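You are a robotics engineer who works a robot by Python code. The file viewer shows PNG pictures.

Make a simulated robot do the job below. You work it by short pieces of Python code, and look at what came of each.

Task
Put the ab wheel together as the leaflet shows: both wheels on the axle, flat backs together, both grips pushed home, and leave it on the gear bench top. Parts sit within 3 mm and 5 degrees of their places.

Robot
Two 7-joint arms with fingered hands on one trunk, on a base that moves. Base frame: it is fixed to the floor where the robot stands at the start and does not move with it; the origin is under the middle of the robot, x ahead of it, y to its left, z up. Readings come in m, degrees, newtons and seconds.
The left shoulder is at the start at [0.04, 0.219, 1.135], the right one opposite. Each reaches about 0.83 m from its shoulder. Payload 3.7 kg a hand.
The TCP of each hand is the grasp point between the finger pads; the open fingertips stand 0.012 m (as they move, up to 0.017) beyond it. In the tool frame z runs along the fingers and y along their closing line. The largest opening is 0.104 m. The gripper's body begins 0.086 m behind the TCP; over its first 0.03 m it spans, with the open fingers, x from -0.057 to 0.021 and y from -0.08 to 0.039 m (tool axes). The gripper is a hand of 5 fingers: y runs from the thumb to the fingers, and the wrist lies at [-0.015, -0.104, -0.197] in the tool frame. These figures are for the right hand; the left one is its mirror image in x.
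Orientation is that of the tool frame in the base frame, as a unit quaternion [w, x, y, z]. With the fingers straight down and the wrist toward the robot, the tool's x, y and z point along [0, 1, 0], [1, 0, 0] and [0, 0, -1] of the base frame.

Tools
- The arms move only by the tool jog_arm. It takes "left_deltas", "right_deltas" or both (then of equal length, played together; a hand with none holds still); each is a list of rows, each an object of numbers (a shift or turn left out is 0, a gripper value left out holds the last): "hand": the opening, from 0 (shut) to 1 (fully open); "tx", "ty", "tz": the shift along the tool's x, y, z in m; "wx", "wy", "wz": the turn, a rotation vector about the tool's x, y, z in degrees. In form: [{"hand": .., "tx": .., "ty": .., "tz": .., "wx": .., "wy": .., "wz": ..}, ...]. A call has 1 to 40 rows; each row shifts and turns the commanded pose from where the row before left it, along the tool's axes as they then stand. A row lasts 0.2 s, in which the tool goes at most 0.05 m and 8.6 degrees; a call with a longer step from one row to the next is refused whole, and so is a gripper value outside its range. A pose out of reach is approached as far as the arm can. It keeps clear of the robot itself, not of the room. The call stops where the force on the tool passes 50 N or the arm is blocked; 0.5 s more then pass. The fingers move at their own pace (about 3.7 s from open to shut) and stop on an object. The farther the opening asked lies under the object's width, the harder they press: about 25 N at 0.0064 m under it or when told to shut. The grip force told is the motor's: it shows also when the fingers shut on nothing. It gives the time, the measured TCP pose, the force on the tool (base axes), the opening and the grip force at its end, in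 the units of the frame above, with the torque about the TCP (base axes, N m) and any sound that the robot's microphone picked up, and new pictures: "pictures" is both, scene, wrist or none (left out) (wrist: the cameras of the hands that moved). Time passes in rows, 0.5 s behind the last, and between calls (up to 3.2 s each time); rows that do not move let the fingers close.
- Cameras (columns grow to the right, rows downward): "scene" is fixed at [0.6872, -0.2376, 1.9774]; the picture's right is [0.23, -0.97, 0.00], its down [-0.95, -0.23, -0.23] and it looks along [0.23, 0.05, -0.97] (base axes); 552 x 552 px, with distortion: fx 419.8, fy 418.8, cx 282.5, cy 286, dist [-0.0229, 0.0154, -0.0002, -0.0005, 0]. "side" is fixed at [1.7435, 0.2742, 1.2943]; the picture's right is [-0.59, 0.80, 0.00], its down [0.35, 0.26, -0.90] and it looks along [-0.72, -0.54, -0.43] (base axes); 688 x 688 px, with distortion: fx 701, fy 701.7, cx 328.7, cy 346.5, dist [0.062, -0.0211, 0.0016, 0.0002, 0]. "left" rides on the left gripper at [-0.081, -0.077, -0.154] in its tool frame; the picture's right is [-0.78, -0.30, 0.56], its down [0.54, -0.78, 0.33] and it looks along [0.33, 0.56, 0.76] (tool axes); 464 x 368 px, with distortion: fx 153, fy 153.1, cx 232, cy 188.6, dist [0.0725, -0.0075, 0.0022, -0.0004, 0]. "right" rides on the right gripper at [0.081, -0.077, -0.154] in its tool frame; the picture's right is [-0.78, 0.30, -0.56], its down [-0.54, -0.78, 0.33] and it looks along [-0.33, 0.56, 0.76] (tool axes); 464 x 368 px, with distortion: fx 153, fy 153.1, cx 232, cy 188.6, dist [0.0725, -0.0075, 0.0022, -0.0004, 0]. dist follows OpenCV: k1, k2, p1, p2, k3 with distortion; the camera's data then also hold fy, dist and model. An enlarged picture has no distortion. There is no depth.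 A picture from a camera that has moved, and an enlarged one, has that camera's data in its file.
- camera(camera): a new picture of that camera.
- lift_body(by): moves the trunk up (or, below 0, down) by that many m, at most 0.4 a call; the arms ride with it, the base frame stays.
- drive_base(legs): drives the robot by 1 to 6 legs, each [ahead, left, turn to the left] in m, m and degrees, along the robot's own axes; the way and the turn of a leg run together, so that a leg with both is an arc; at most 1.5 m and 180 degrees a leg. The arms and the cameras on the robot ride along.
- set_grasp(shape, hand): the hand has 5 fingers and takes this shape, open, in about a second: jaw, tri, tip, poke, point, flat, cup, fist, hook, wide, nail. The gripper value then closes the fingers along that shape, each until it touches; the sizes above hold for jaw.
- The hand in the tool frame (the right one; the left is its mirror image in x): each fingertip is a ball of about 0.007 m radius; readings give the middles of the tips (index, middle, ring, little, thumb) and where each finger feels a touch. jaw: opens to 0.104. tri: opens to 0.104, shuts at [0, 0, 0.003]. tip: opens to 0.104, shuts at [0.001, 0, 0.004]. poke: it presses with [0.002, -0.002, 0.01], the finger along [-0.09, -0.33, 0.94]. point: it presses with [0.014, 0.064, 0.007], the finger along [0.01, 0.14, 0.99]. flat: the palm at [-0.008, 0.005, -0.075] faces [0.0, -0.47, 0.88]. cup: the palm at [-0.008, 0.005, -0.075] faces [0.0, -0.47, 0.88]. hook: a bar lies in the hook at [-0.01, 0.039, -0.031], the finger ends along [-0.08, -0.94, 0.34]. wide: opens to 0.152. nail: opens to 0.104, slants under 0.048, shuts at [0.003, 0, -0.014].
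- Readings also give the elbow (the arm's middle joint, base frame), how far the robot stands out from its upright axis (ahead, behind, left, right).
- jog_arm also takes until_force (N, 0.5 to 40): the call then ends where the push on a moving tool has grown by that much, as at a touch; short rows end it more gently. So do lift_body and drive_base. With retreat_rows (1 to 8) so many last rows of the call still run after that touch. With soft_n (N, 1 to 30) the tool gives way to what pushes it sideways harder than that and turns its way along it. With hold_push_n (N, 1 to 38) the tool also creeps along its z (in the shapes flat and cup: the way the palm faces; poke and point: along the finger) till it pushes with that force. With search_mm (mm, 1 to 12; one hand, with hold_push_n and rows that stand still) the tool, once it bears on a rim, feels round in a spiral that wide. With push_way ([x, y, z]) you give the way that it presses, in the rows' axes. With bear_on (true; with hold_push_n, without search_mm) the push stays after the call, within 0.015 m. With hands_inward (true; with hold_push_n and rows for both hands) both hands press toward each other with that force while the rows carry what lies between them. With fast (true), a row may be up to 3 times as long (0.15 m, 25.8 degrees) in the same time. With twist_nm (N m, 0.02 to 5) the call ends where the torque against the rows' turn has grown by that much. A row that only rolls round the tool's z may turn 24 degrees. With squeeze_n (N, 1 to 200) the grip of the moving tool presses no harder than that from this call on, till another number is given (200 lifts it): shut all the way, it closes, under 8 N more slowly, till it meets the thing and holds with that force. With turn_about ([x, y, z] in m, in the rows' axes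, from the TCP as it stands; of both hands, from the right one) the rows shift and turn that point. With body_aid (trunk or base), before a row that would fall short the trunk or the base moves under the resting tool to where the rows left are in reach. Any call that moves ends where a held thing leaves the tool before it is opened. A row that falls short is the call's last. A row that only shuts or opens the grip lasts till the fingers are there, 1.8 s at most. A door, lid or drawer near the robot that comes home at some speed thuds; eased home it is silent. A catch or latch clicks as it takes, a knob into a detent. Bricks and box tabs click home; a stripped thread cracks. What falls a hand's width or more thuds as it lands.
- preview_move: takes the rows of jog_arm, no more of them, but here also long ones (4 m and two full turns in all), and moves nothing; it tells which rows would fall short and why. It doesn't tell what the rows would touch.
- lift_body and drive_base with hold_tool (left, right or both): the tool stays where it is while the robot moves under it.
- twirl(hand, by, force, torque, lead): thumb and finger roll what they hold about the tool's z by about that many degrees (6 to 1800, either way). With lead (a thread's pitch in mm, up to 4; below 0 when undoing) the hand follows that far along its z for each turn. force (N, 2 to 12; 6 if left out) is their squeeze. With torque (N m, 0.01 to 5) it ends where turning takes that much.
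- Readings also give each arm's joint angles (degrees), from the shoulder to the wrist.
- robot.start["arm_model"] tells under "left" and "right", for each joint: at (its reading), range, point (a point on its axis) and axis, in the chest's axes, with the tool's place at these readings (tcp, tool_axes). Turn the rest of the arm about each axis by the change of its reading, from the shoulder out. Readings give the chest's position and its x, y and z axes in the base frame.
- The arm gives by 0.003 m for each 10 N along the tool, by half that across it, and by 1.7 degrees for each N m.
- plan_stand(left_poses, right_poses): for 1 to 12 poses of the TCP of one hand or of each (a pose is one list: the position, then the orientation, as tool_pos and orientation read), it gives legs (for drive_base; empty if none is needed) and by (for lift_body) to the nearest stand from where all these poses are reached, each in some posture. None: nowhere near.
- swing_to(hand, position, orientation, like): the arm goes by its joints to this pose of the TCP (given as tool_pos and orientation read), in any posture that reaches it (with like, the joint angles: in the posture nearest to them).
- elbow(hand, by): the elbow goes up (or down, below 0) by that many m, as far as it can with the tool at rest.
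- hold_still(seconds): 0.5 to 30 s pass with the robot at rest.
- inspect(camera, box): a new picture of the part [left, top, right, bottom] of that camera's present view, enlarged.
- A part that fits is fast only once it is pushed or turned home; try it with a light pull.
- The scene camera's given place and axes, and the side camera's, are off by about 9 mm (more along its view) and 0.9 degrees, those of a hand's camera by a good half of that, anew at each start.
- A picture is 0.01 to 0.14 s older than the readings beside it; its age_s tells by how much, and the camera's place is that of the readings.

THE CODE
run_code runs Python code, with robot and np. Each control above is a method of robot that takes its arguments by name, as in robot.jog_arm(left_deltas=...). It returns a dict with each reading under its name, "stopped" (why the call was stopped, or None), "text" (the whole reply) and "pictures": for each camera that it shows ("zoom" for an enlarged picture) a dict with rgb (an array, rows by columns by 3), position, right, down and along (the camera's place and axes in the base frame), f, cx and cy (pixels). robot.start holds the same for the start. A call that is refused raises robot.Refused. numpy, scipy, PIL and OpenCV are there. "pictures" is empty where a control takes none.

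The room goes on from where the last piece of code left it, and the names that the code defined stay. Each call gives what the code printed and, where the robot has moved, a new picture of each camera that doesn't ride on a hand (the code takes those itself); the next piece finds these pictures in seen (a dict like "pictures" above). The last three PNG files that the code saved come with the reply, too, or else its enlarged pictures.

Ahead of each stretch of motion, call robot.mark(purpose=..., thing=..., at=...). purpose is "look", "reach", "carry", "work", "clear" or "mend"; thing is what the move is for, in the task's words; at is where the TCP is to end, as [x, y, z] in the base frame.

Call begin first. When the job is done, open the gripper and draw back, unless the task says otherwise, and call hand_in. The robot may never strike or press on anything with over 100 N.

Request:
begin()

```text
The code runs in /workdir/runs/start0.
time_s: 0.0
left_tool_pos: [0.5369, 0.0678, 0.9977]
left_orientation: [0.0, 0.707, 0.707, 0.0]
left_wrist_force: [-0.1, 0.6, 0.9]
left_ft_torque: [0.01, 0.02, 0.0]
left_width: 0.1038
left_finger_force: 0.0
left_shape: jaw
left_fingertips: [[-0.0063, 0.0584, 0.0025], [0.0107, 0.0591, 0.0038], [0.0281, 0.0601, 0.0002], [0.0432, 0.0573, -0.019], [-0.0011, -0.0593, 0.0019]]
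left_joint angles: [64.1, 15.4, -43.8, 101.6, 31.0, -109.5, 48.6]
left_elbow: [0.323, 0.2899, 1.0119]
right_tool_pos: [0.3984, -0.3691, 1.1014]
right_orientation: [-0.002, 0.707, 0.708, 0.0]
right_wrist_force: [0.2, -0.2, -0.2]
right_ft_torque: [0.0, 0.02, -0.03]
right_width: 0.1037
right_finger_force: 0.1
right_shape: jaw
right_fingertips: [[0.006, 0.0578, 0.0029], [-0.011, 0.0585, 0.004], [-0.0272, 0.0588, 0.0005], [-0.0431, 0.0576, -0.0181], [0.0003, -0.059, 0.0021]]
right_joint angles: [54.3, 70.5, -9.5, 119.3, 77.6, -106.4, 32.0]
right_elbow: [0.1391, -0.5164, 1.0878]
trunk travel left (down, up): [-0.372, 0.099]
robot x, y, heading: [0.002, -0.003, 0.2]
stands out: [0.613, 0.361, 0.358, 0.595]
chest position: [0.0025, -0.0029, 1.1357]
chest axes: [[1.0, 0.0, -0.0018], [0.0, 1.0, 0.0015], [0.0018, -0.0015, 1.0]]
at 0 s; pictures: scene, side
```

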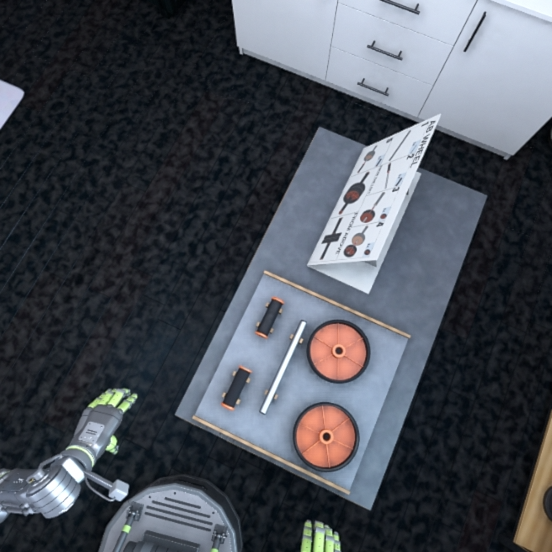

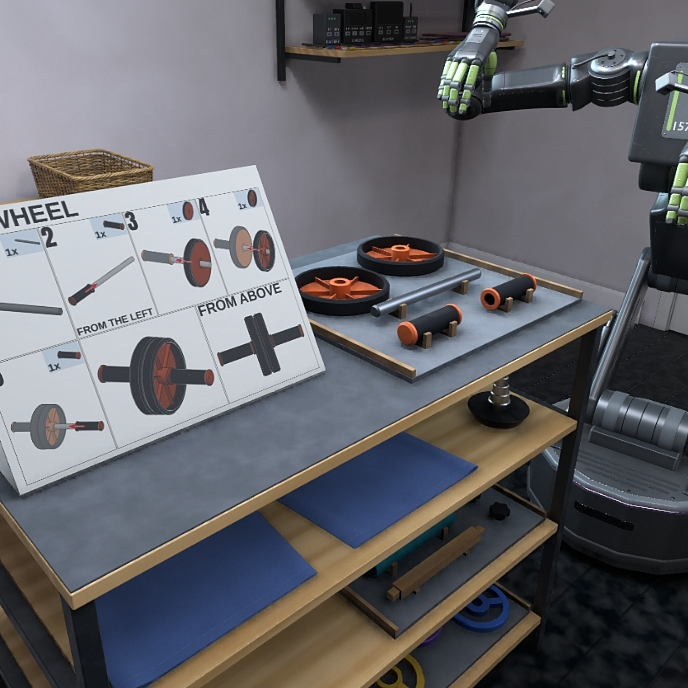

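```python
from PIL import Image
import json
def sv(p,n):
    Image.fromarray(np.asarray(p['rgb']).astype('uint8')).save(n)
print(robot.start.keys())
print({k:(v if k!='rgb' else v.shape) for k,v in robot.start['pictures']['scene'].items()})
print(json.dumps(robot.start['arm_model']))
z=robot.inspect(camera='side',box=[0,160,340,500]); sv(z['pictures']['zoom'],'a.png'); print(z['text'])
z=robot.inspect(camera='side',box=[280,180,600,400]); sv(z['pictures']['zoom'],'b.png')
z=robot.inspect(camera='scene',box=[185,265,420,500]); sv(z['pictures']['zoom'],'c.png')
print({k:(v if k!='rgb' else v.shape) for k,v in z['pictures']['zoom'].items()})
```

```text
dict_keys(['stopped', 'text', 'time_s', 'left_tool_pos', 'left_orientation', 'left_wrist_force', 'left_ft_torque', 'left_width', 'left_finger_force', 'left_shape', 'left_fingertips', 'left_joint angles', 'left_elbow', 'right_tool_pos', 'right_orientation', 'right_wrist_force', 'right_ft_torque', 'right_width', 'right_finger_force', 'right_shape', 'right_fingertips', 'right_joint angles', 'right_elbow', 'trunk travel left (down, up)', 'robot x, y, heading', 'stands out', 'chest position', 'chest axes', 'pictures', 'arm_model'])
{'position': array([ 0.6872, -0.2376,  1.9774]), 'right': array([ 0.2326, -0.9726,  0.    ]), 'down': array([-0.9459, -0.2263, -0.2324]), 'along': array([ 0.226 ,  0.0541, -0.9726]), 'f': 419.8, 'cx': 282.5, 'cy': 286.0, 'fy': 418.8, 'dist': array([-0.0229,  0.0154, -0.0002, -0.0005,  0.    ]), 'model': 'radial', 'age_s': 0.139, 'rgb': (552, 552, 3)}
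{"left": {"at": [64.1, 15.38, -43.82, 101.56, 31.01, -109.46, 48.64], "range": [[-66.0, 170.0], [-23.0, 147.0], [-147.0, 147.0], [2.0, 144.0], [-164.0, 164.0], [-115.0, 115.0], [-172.0, 172.0]], "point": [[0.038, 0.1524, 0.0004], [0.038, 0.2209, 0.0003], [0.1206, 0.2461, -0.0397], [0.3229, 0.2915, -0.1215], [0.3696, 0.2278, -0.0672], [0.4284, 0.0872, 0.0609], [0.4616, 0.0871, 0.0171]], "axis": [[0.0, -1.0, 0.0015], [0.4352, 0.0014, 0.9003], [-0.8681, -0.2646, 0.42], [-0.129, -0.6968, -0.7056], [-0.2957, 0.7062, -0.6433], [-0.5982, -0.6619, -0.4517], [-0.6037, 0.0017, 0.7972]], "slides": [false, false, false, false, false, false, false], "tcp": [0.5333, 0.0718, -0.136], "tool_axes": [[-0.0001, 1.0, -0.0022], [1.0, 0.0001, 0.0024], [0.0024, -0.0022, -1.0]]}, "right": {"at": [54.34, 70.52, -9.5, 119.31, 77.56, -106.4, 32.03], "range": [[-66.0, 170.0], [-23.0, 147.0], [-147.0, 147.0], [2.0, 144.0], [-164.0, 164.0], [-115.0, 115.0], [-172.0, 172.0]], "point": [[0.038, -0.1489, 0.0009], [0.038, -0.2174, 0.001], [0.0638, -0.3071, -0.0173], [0.138, -0.5154, -0.0458], [0.1944, -0.4835, 0.0248], [0.2895, -0.3818, 0.1671], [0.3227, -0.3819, 0.1232]], "axis": [[0.0, -1.0, 0.0015], [-0.5816, -0.0013, -0.8135], [0.2712, -0.9431, -0.1925], [-0.6604, -0.3278, 0.6756], [0.4777, 0.5107, 0.7148], [0.4235, -0.8468, 0.3219], [0.6035, -0.0013, -0.7974]], "slides": [false, false, false, false, false, false, false], "tcp": [0.3943, -0.3671, -0.03], "tool_axes": [[-0.0007, 1.0, -0.0022], [1.0, 0.0007, 0.0021], [0.0021, -0.0022, -1.0]]}}
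2.03 times; it has an f, cx and cy of its own
{'position': array([ 0.6872, -0.2376,  1.9774]), 'right': array([ 0.2326, -0.9726,  0.    ]), 'down': array([-0.9459, -0.2263, -0.2324]), 'along': array([ 0.226 ,  0.0541, -0.9726]), 'f': 977.2, 'cx': 228.6, 'cy': 49.1, 'age_s': 0.139, 'rgb': (552, 552, 3)}
at 0 s; pictures: a.png, b.png, c.png
```

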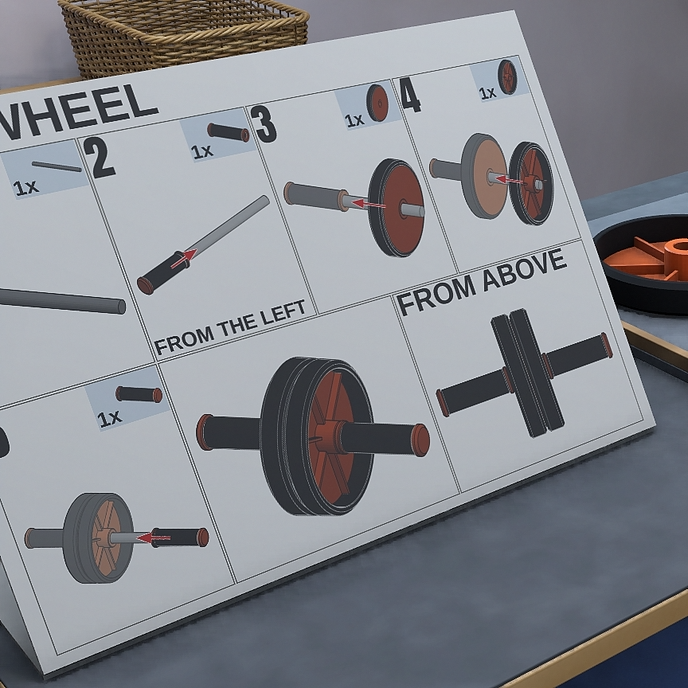

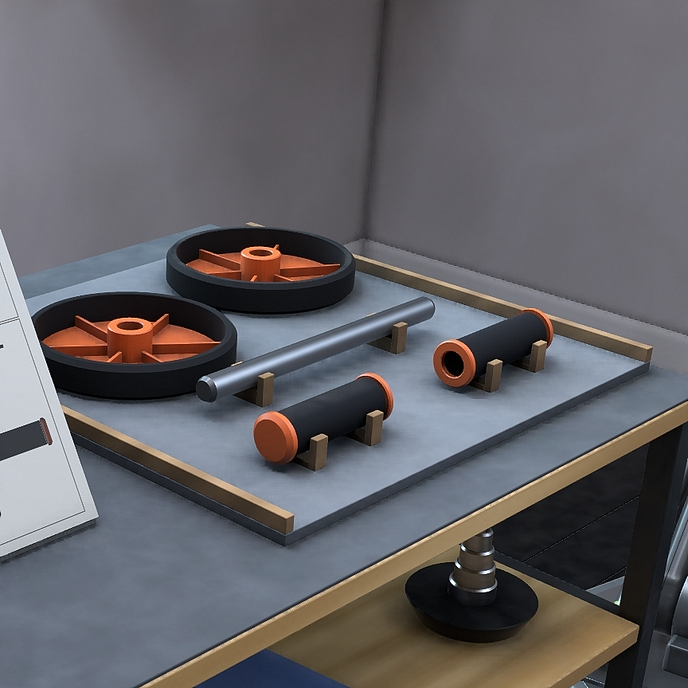

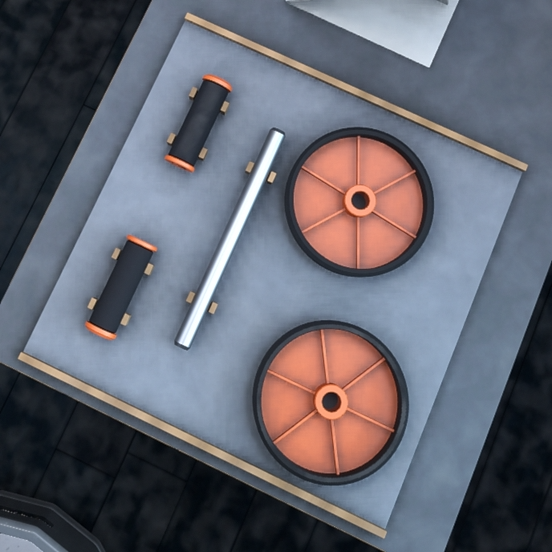

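```python
Z={}
def insp(cam,box,n):
    z=robot.inspect(camera=cam,box=box); p=z['pictures']['zoom']; Z[n]=p; sv(p,n+'.png'); return p
insp('side',[40,180,180,320],'l1')
insp('side',[150,170,290,310],'l2')
insp('side',[190,270,330,410],'l3')
```

```text
at 0 s; pictures: l1.png, l2.png, l3.png
```

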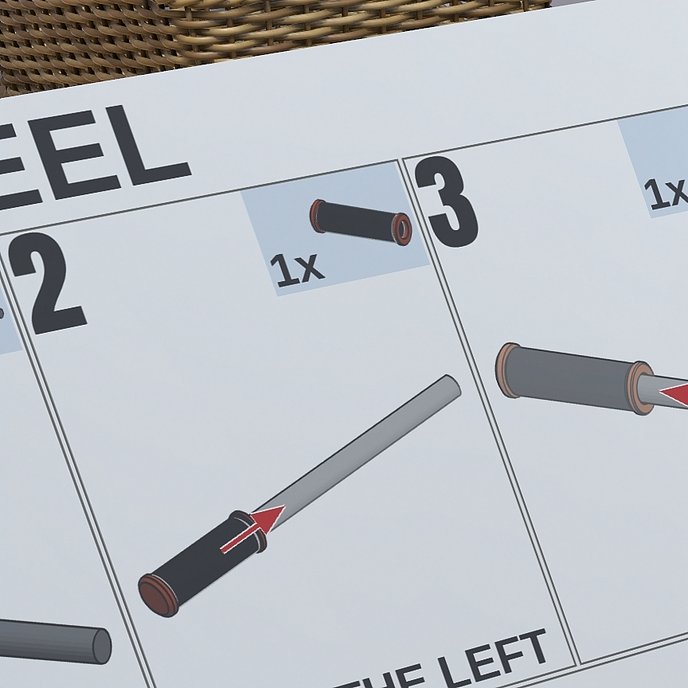

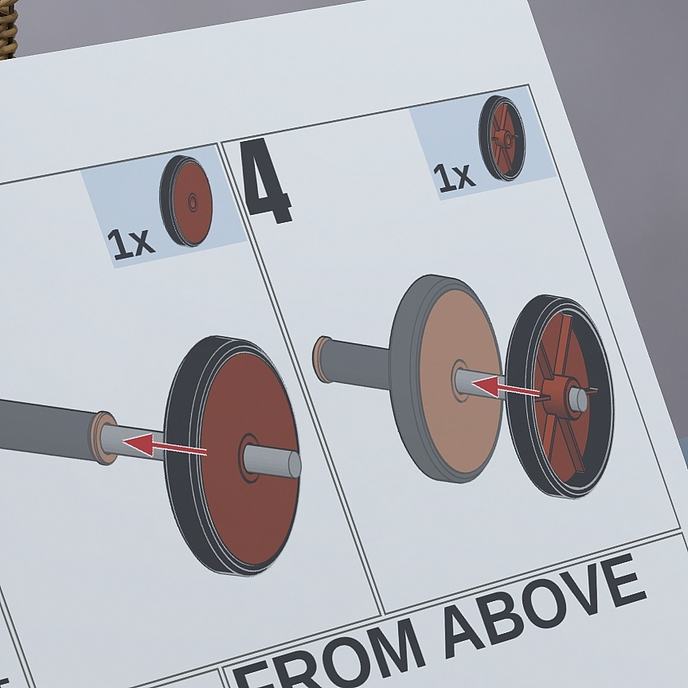

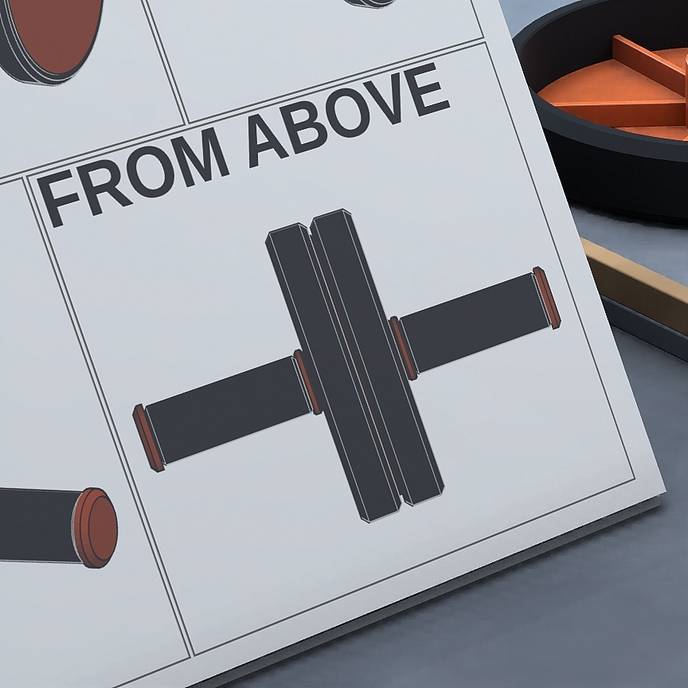

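```python
insp('side',[285,230,405,350],'s1')
insp('side',[345,205,465,325],'s2')
insp('side',[360,250,480,370],'s3')
```

```text
at 0 s; pictures: s1.png, s2.png, s3.png
```

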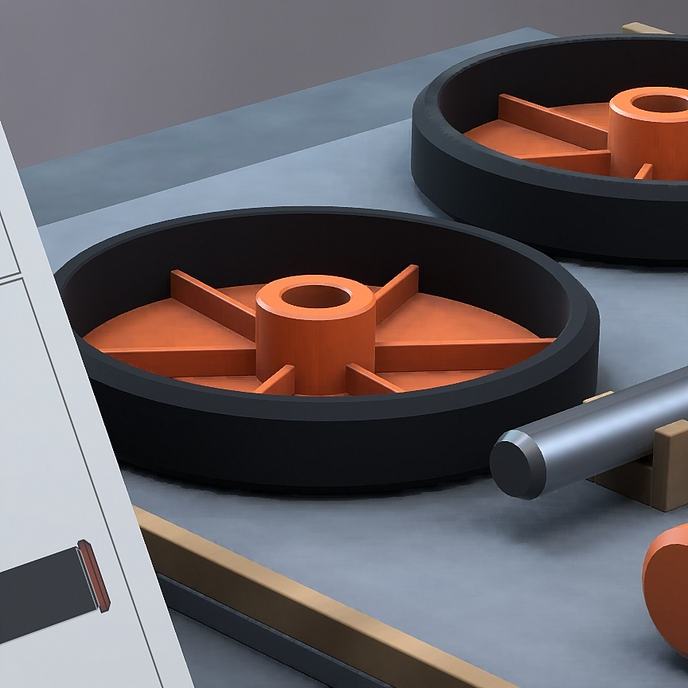

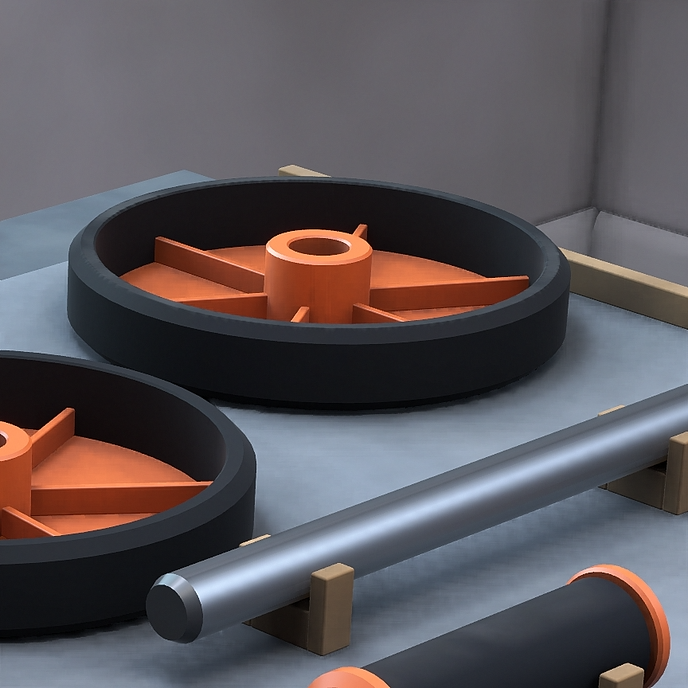

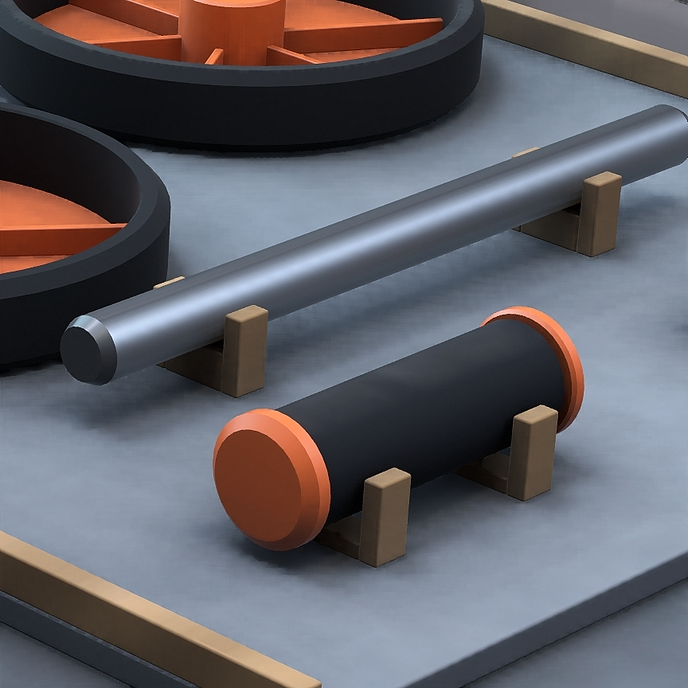

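```python
insp('side',[440,235,560,355],'s4')
insp('scene',[235,280,330,375],'t1')
insp('scene',[205,340,300,435],'t2')
```

```text
at 0 s; pictures: s4.png, t1.png, t2.png
```

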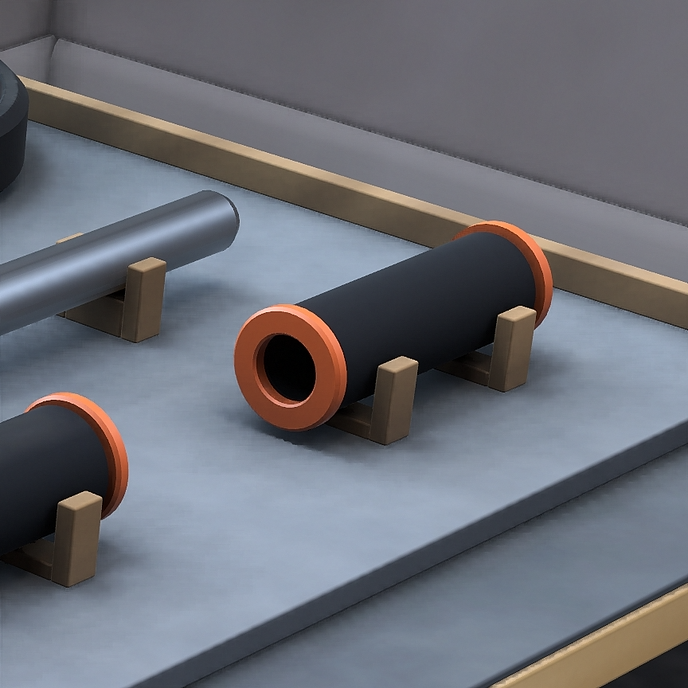

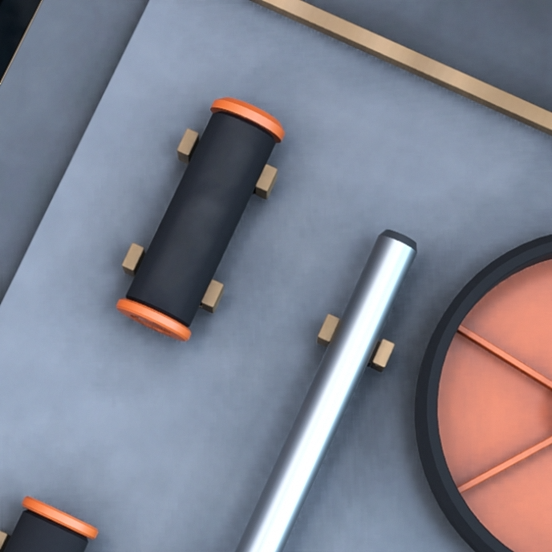

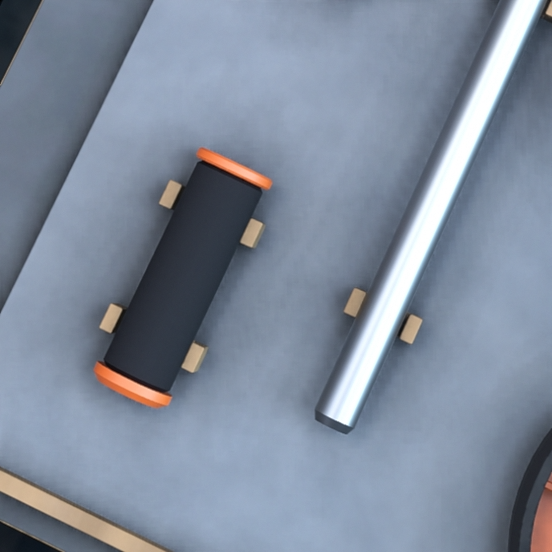

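```python
insp('scene',[292,305,387,400],'t3')
insp('scene',[280,390,375,485],'t4')
insp('scene',[290,110,460,280],'t5')
```

```text
at 0 s; pictures: t3.png, t4.png, t5.png
```

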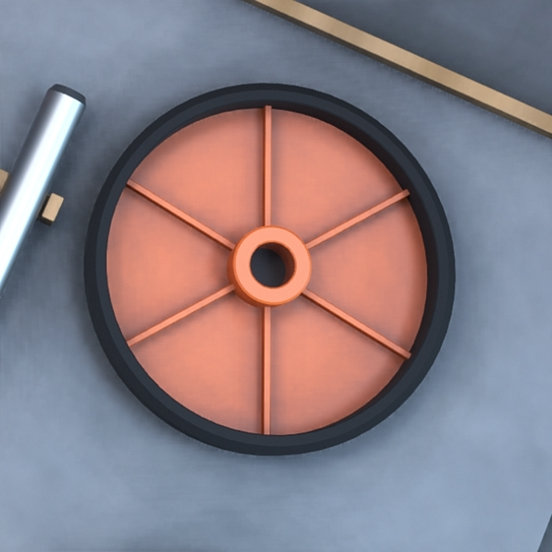

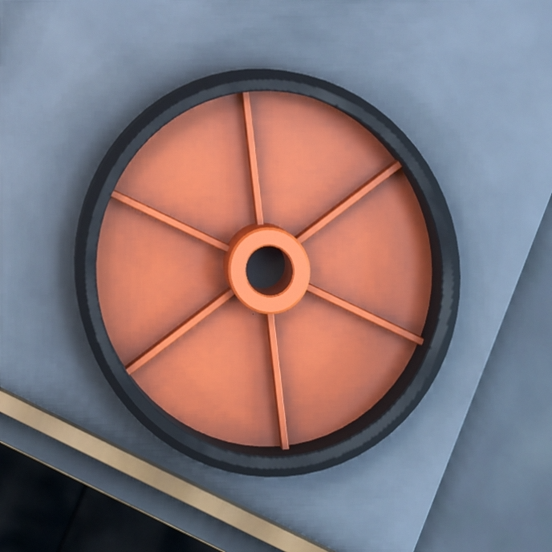

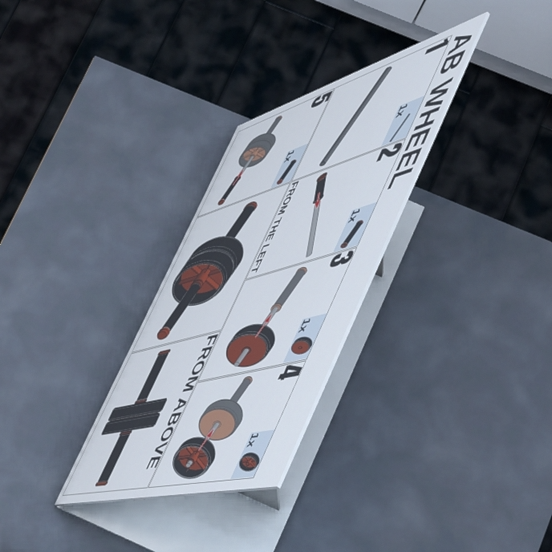

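```python
import cv2
from scipy.spatial.transform import Rotation as Rot
np.set_printoptions(precision=4,suppress=True,linewidth=150)
def ray(p,u,v):
    if 'dist' in p and p['dist'] is not None:
        K=np.array([[p['f'],0,p['cx']],[0,p.get('fy',p['f']),p['cy']],[0,0,1]])
        x,y=cv2.undistortPointsIter(np.array([[[u,v]]],float),K,np.array(p['dist']),None,None,(3,100,1e-9))[0,0]
    else:
        x=(u-p['cx'])/p['f']; y=(v-p['cy'])/p.get('fy',p['f'])
    d=np.array(p['along'])+x*np.array(p['right'])+y*np.array(p['down'])
    return np.array(p['position'],float),d/np.linalg.norm(d)
def proj(p,X):
    X=np.atleast_2d(X)-np.array(p['position'])
    c=np.stack([X@p['right'],X@p['down'],X@p['along']],1)
    x=c[:,0]/c[:,2];y=c[:,1]/c[:,2]
    if 'dist' in p and p['dist'] is not None:
        k1,k2,p1,p2,k3=p['dist'];r=x*x+y*y;s=1+k1*r+k2*r*r+k3*r**3
        x,y=x*s+2*p1*x*y+p2*(r+2*x*x),y*s+p1*(r+2*y*y)+2*p2*x*y
    return np.stack([p['cx']+p['f']*x,p['cy']+p.get('fy',p['f'])*y],1)
def tri(*rs):
    A=np.zeros((3,3));b=np.zeros(3)
    for o,d in rs:
        M=np.eye(3)-np.outer(d,d);A+=M;b+=M@o
    X=np.linalg.solve(A,b)
    return X,[float(np.linalg.norm(np.cross(X-o,d))) for o,d in rs]
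def onz(p,u,v,z):
    o,d=ray(p,u,v);return o+d*(z-o[2])/d[2]
F={'hubA':(('t3',272.5,265),('s1',315.5,297)),'hubB':(('t4',269.5,270.5),('s2',318.5,246.5)),
'axpost_far_left':(('t1',328,328),('s3',247,313)),
'axpost_near_left':(('t2',354,302),('s4',147,263)),
'g1post_far':(('t1',187,142),('s3',388,477)),
'g1post_near':(('t1',132,256),('s3',535,413)),
'g2post_far':(('t2',170,193),('s4',398,364)),
'g2post_near':(('t2',110,318),('s4',516,313)),
}
for k,(a,b) in F.items():
    print(k,*tri(ray(Z[a[0]],*a[1:]),ray(Z[b[0]],*b[1:])))
S=robot.start['pictures']
print('table corner near-left',tri(ray(S['scene'],175,414),ray(S['side'],615,310)))
print('table corner far-left',tri(ray(S['scene'],319.5,126.5),ray(S['side'],73,595)))
for n in ['left','right']:
    p=robot.camera(camera=n)['pictures'][n]; Z[n+'0']=p; sv(p,n+'.png')
```

```text
hubA [ 0.8159 -0.3717  0.8728] [0.013242543218910571, 0.01324254321891064]
hubB [ 0.5983 -0.3841  0.8759] [0.01242202242325867, 0.012422022423258922]
axpost_far_left [ 0.8232 -0.2421  0.8656] [0.012712919594658131, 0.012712919594658104]
axpost_near_left [ 0.6674 -0.2108  0.8677] [0.012000237127886355, 0.012000237127886492]
g1post_far [ 0.8921 -0.1584  0.8634] [0.012562406144172615, 0.012562406144172701]
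g1post_near [ 0.8338 -0.1468  0.8643] [0.012407863573977737, 0.012407863573977738]
g2post_far [ 0.6936 -0.1186  0.8655] [0.01151313152564688, 0.011513131525646921]
g2post_near [ 0.6347 -0.1069  0.8659] [0.011583088228927486, 0.011583088228927532]
table corner near-left (array([0.5542, 0.0114, 0.8311]), [0.008714581363182922, 0.008714581363182742])
table corner far-left (array([ 1.4922, -0.1754,  0.8237]), [0.013196606145438227, 0.013196606145437967])
at 0 s; pictures: left.png, right.png
```

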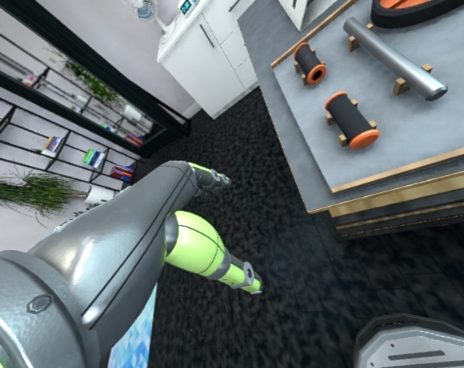

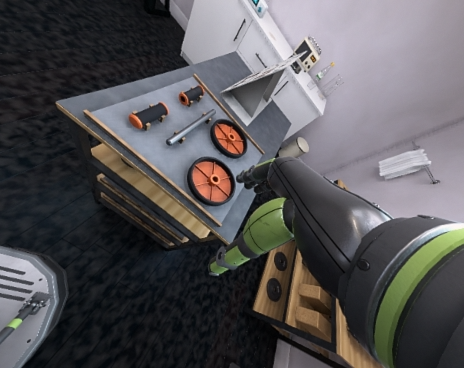

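```python
insp('left',[265,0,464,200],'L1')
insp('right',[115,70,265,220],'R1')
insp('side',[420,0,560,140],'s5')
for k in ['L1','R1']: print({a:(b if a!='rgb' else b.shape) for a,b in Z[k].items()})
```

```text
{'position': array([ 0.4599, -0.0129,  1.1507]), 'right': array([-0.2969, -0.7758, -0.5568]), 'down': array([-0.7767,  0.5354, -0.3318]), 'along': array([ 0.5556,  0.3339, -0.7615]), 'f': 306.8, 'cx': 25.0, 'cy': 351.0, 'age_s': 0.121, 'rgb': (374, 464, 3)}
{'position': array([ 0.3212, -0.2885,  1.2561]), 'right': array([ 0.2975, -0.7761,  0.556 ]), 'down': array([-0.7766, -0.5355, -0.332 ]), 'along': array([ 0.5554, -0.3331, -0.762 ]), 'f': 392.7, 'cx': 334.1, 'cy': 293.7, 'age_s': 0.104, 'rgb': (374, 464, 3)}
at 0 s; pictures: L1.png, R1.png, s5.png
```

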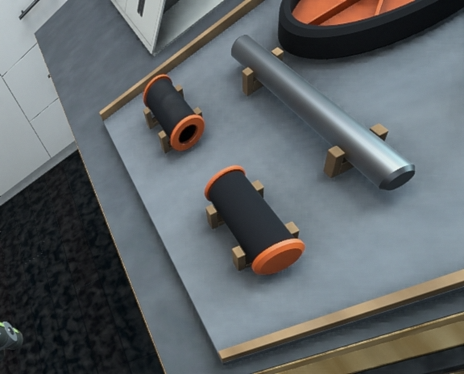

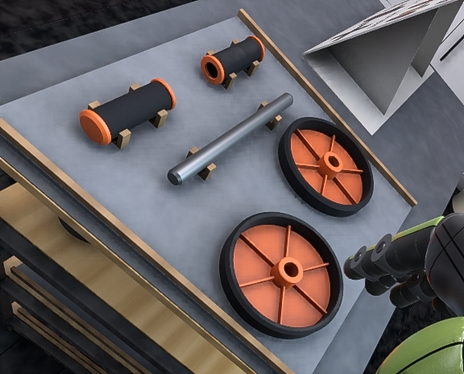

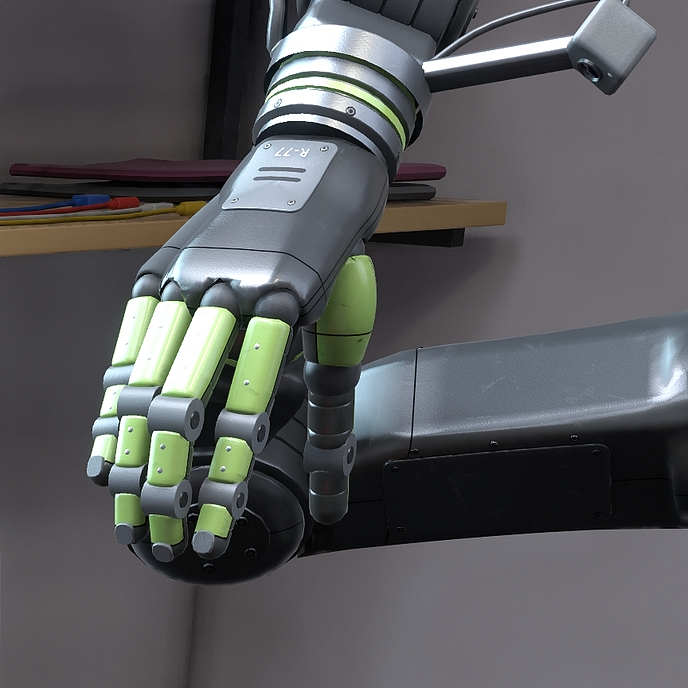

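```python
insp('scene',[60,375,155,470],'t6')
insp('scene',[275,457,370,552],'t7')
insp('side',[568,130,688,250],'s6')
```

```text
at 0 s; pictures: t6.png, t7.png, s6.png
```

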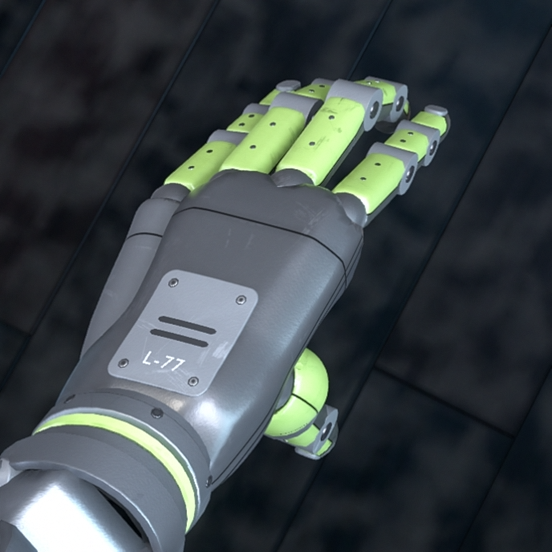

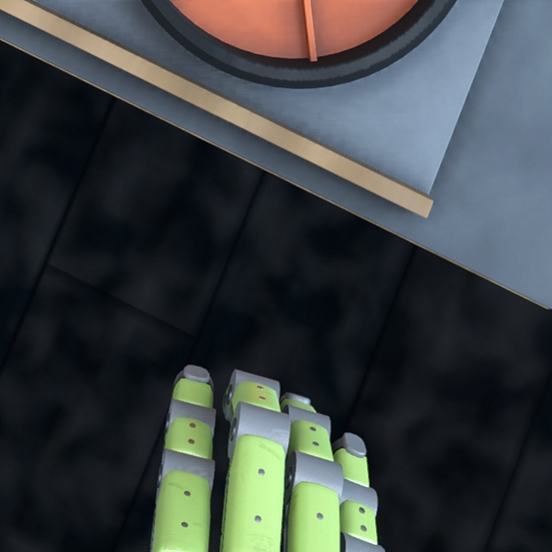

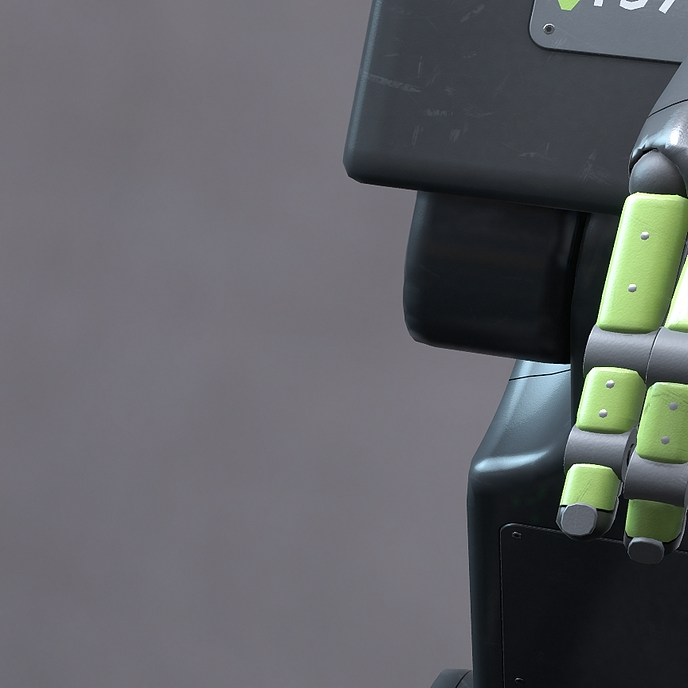

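```python
def up(n,k=2,out=None):
    im=Image.fromarray(np.asarray(Z[n]['rgb']).astype('uint8'))
    im=im.resize((im.width*k,im.height*k),Image.LANCZOS); im.save(out or n+'.png')
insp('left',[305,80,395,160],'L2'); up('L2')
insp('left',[262,15,372,100],'L3'); up('L3')
insp('left',[370,45,460,120],'L4'); up('L4')
```

```text
at 0 s; pictures: L2.png, L3.png, L4.png
```

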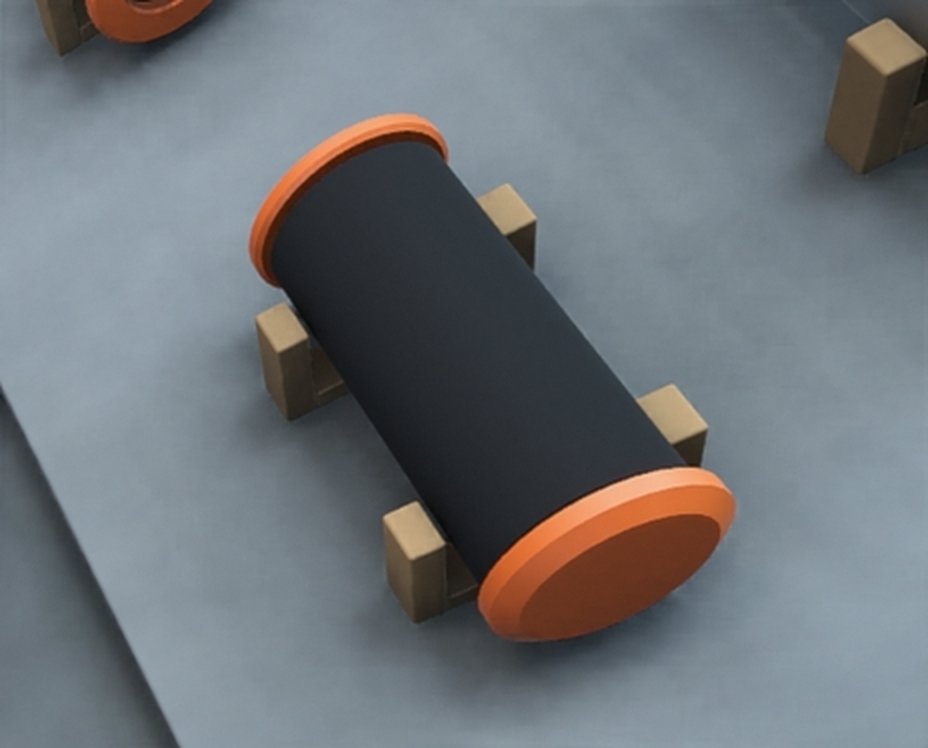

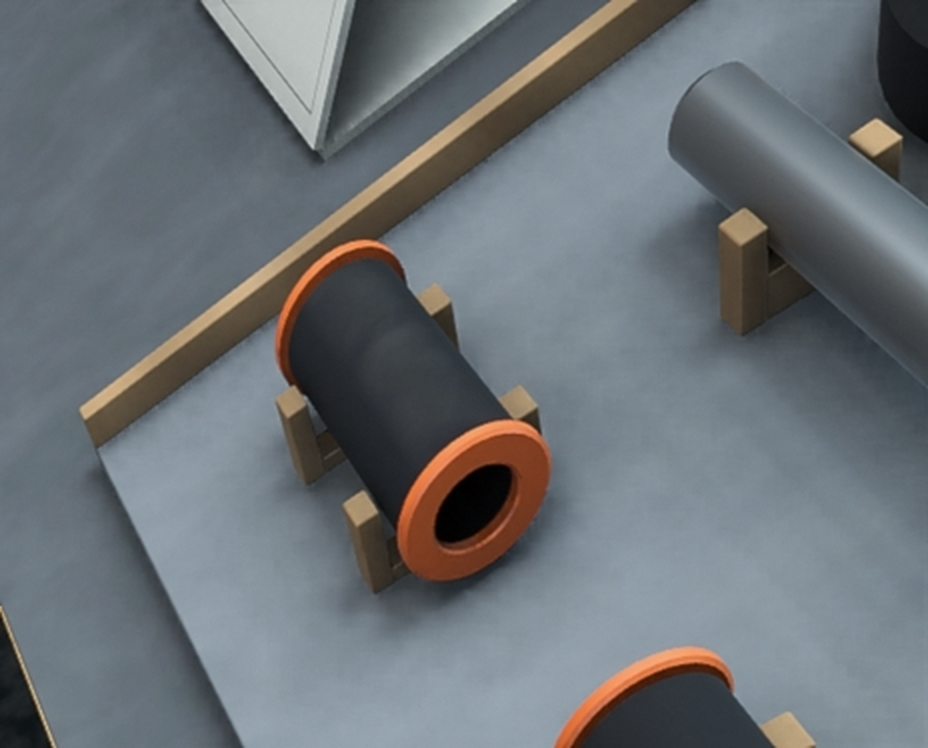

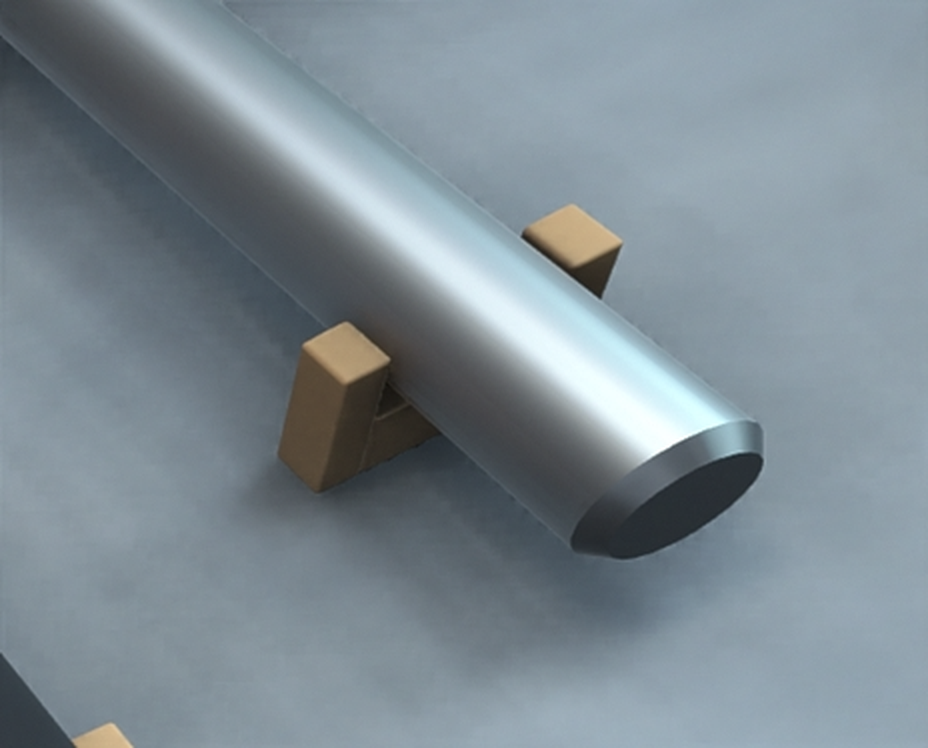

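```python
insp('right',[120,80,220,160],'R2'); up('R2')
insp('right',[170,112,275,210],'R3'); up('R3')
insp('right',[45,65,145,145],'R4'); up('R4')
```

```text
at 0 s; pictures: R2.png, R3.png, R4.png
```

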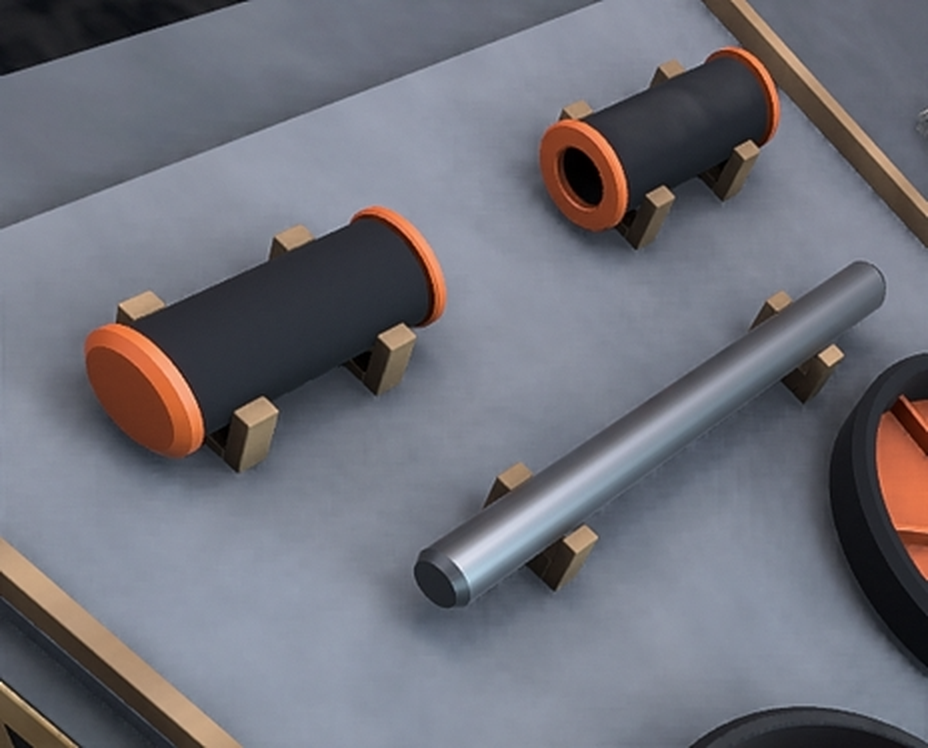

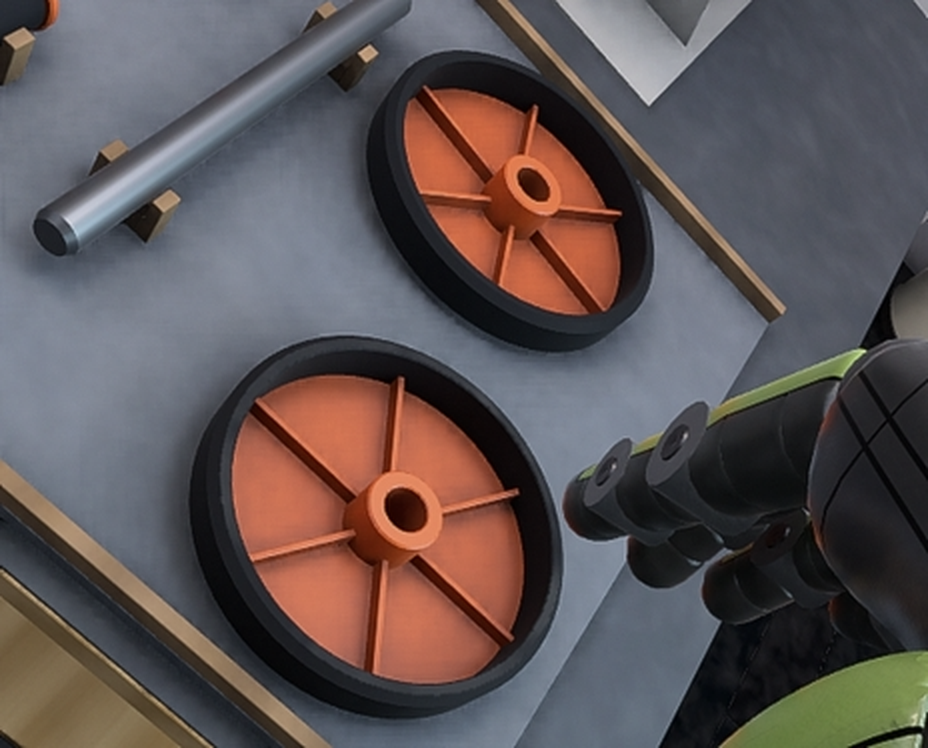

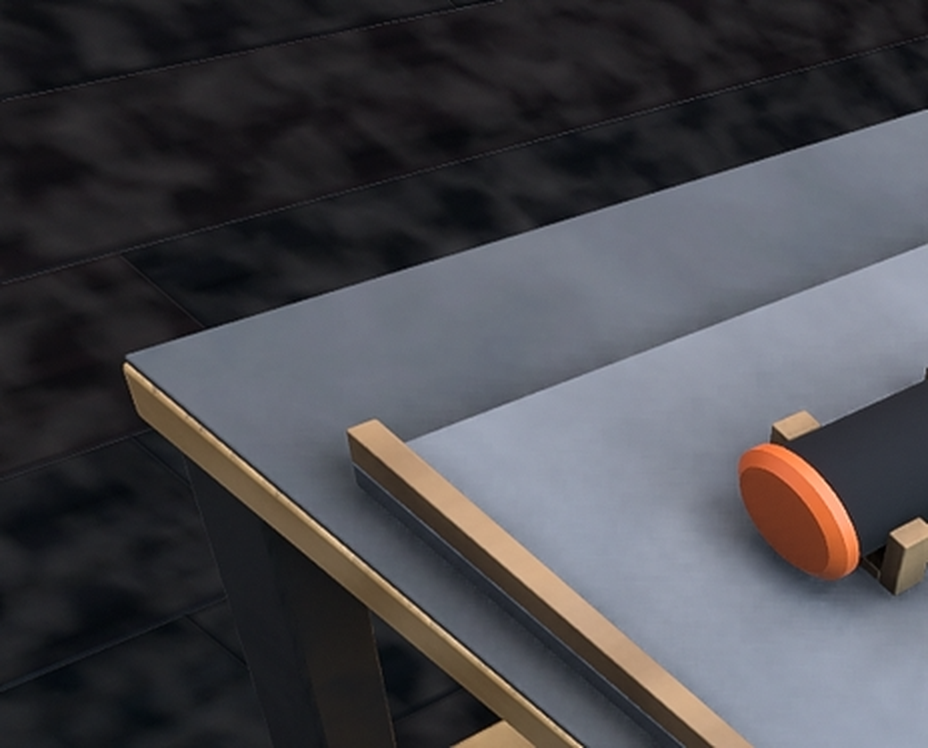

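```python
insp('side',[510,245,630,365],'s7')
insp('side',[350,310,470,430],'s8')
insp('scene',[160,360,255,455],'t8')
```

```text
at 0 s; pictures: s7.png, s8.png, t8.png
```

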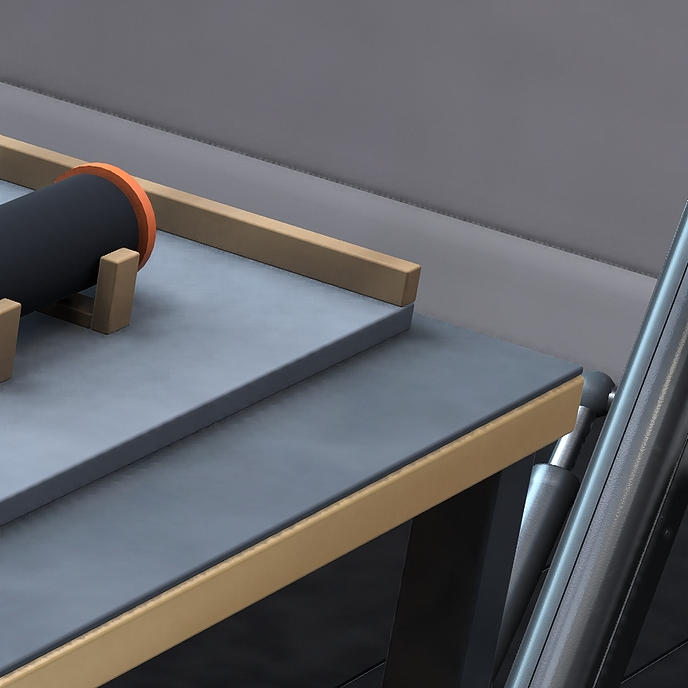

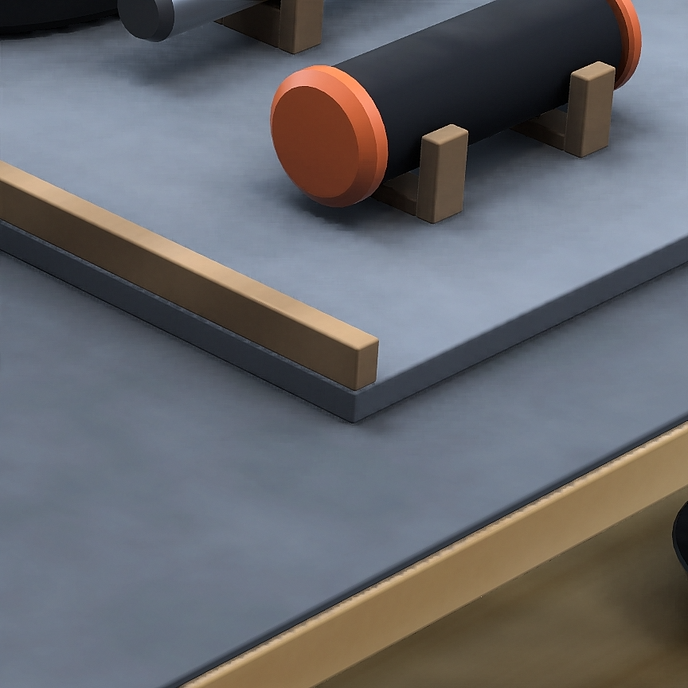

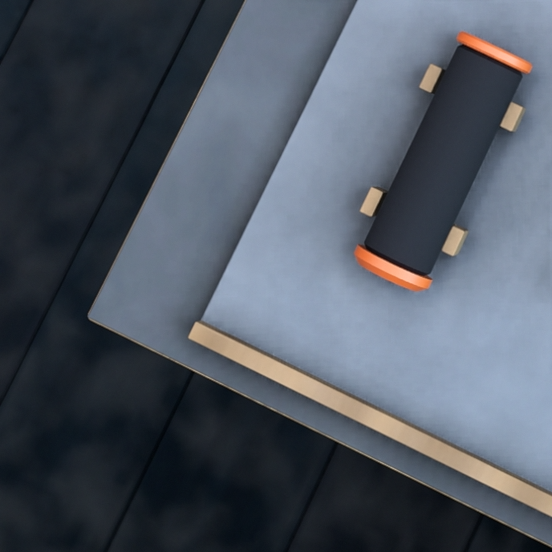

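```python
insp('scene',[220,225,315,320],'t9')
insp('side',[10,470,150,610],'s9')
insp('left',[285,150,375,225],'L5'); up('L5')
```

```text
at 0 s; pictures: t9.png, s9.png, L5.png
```

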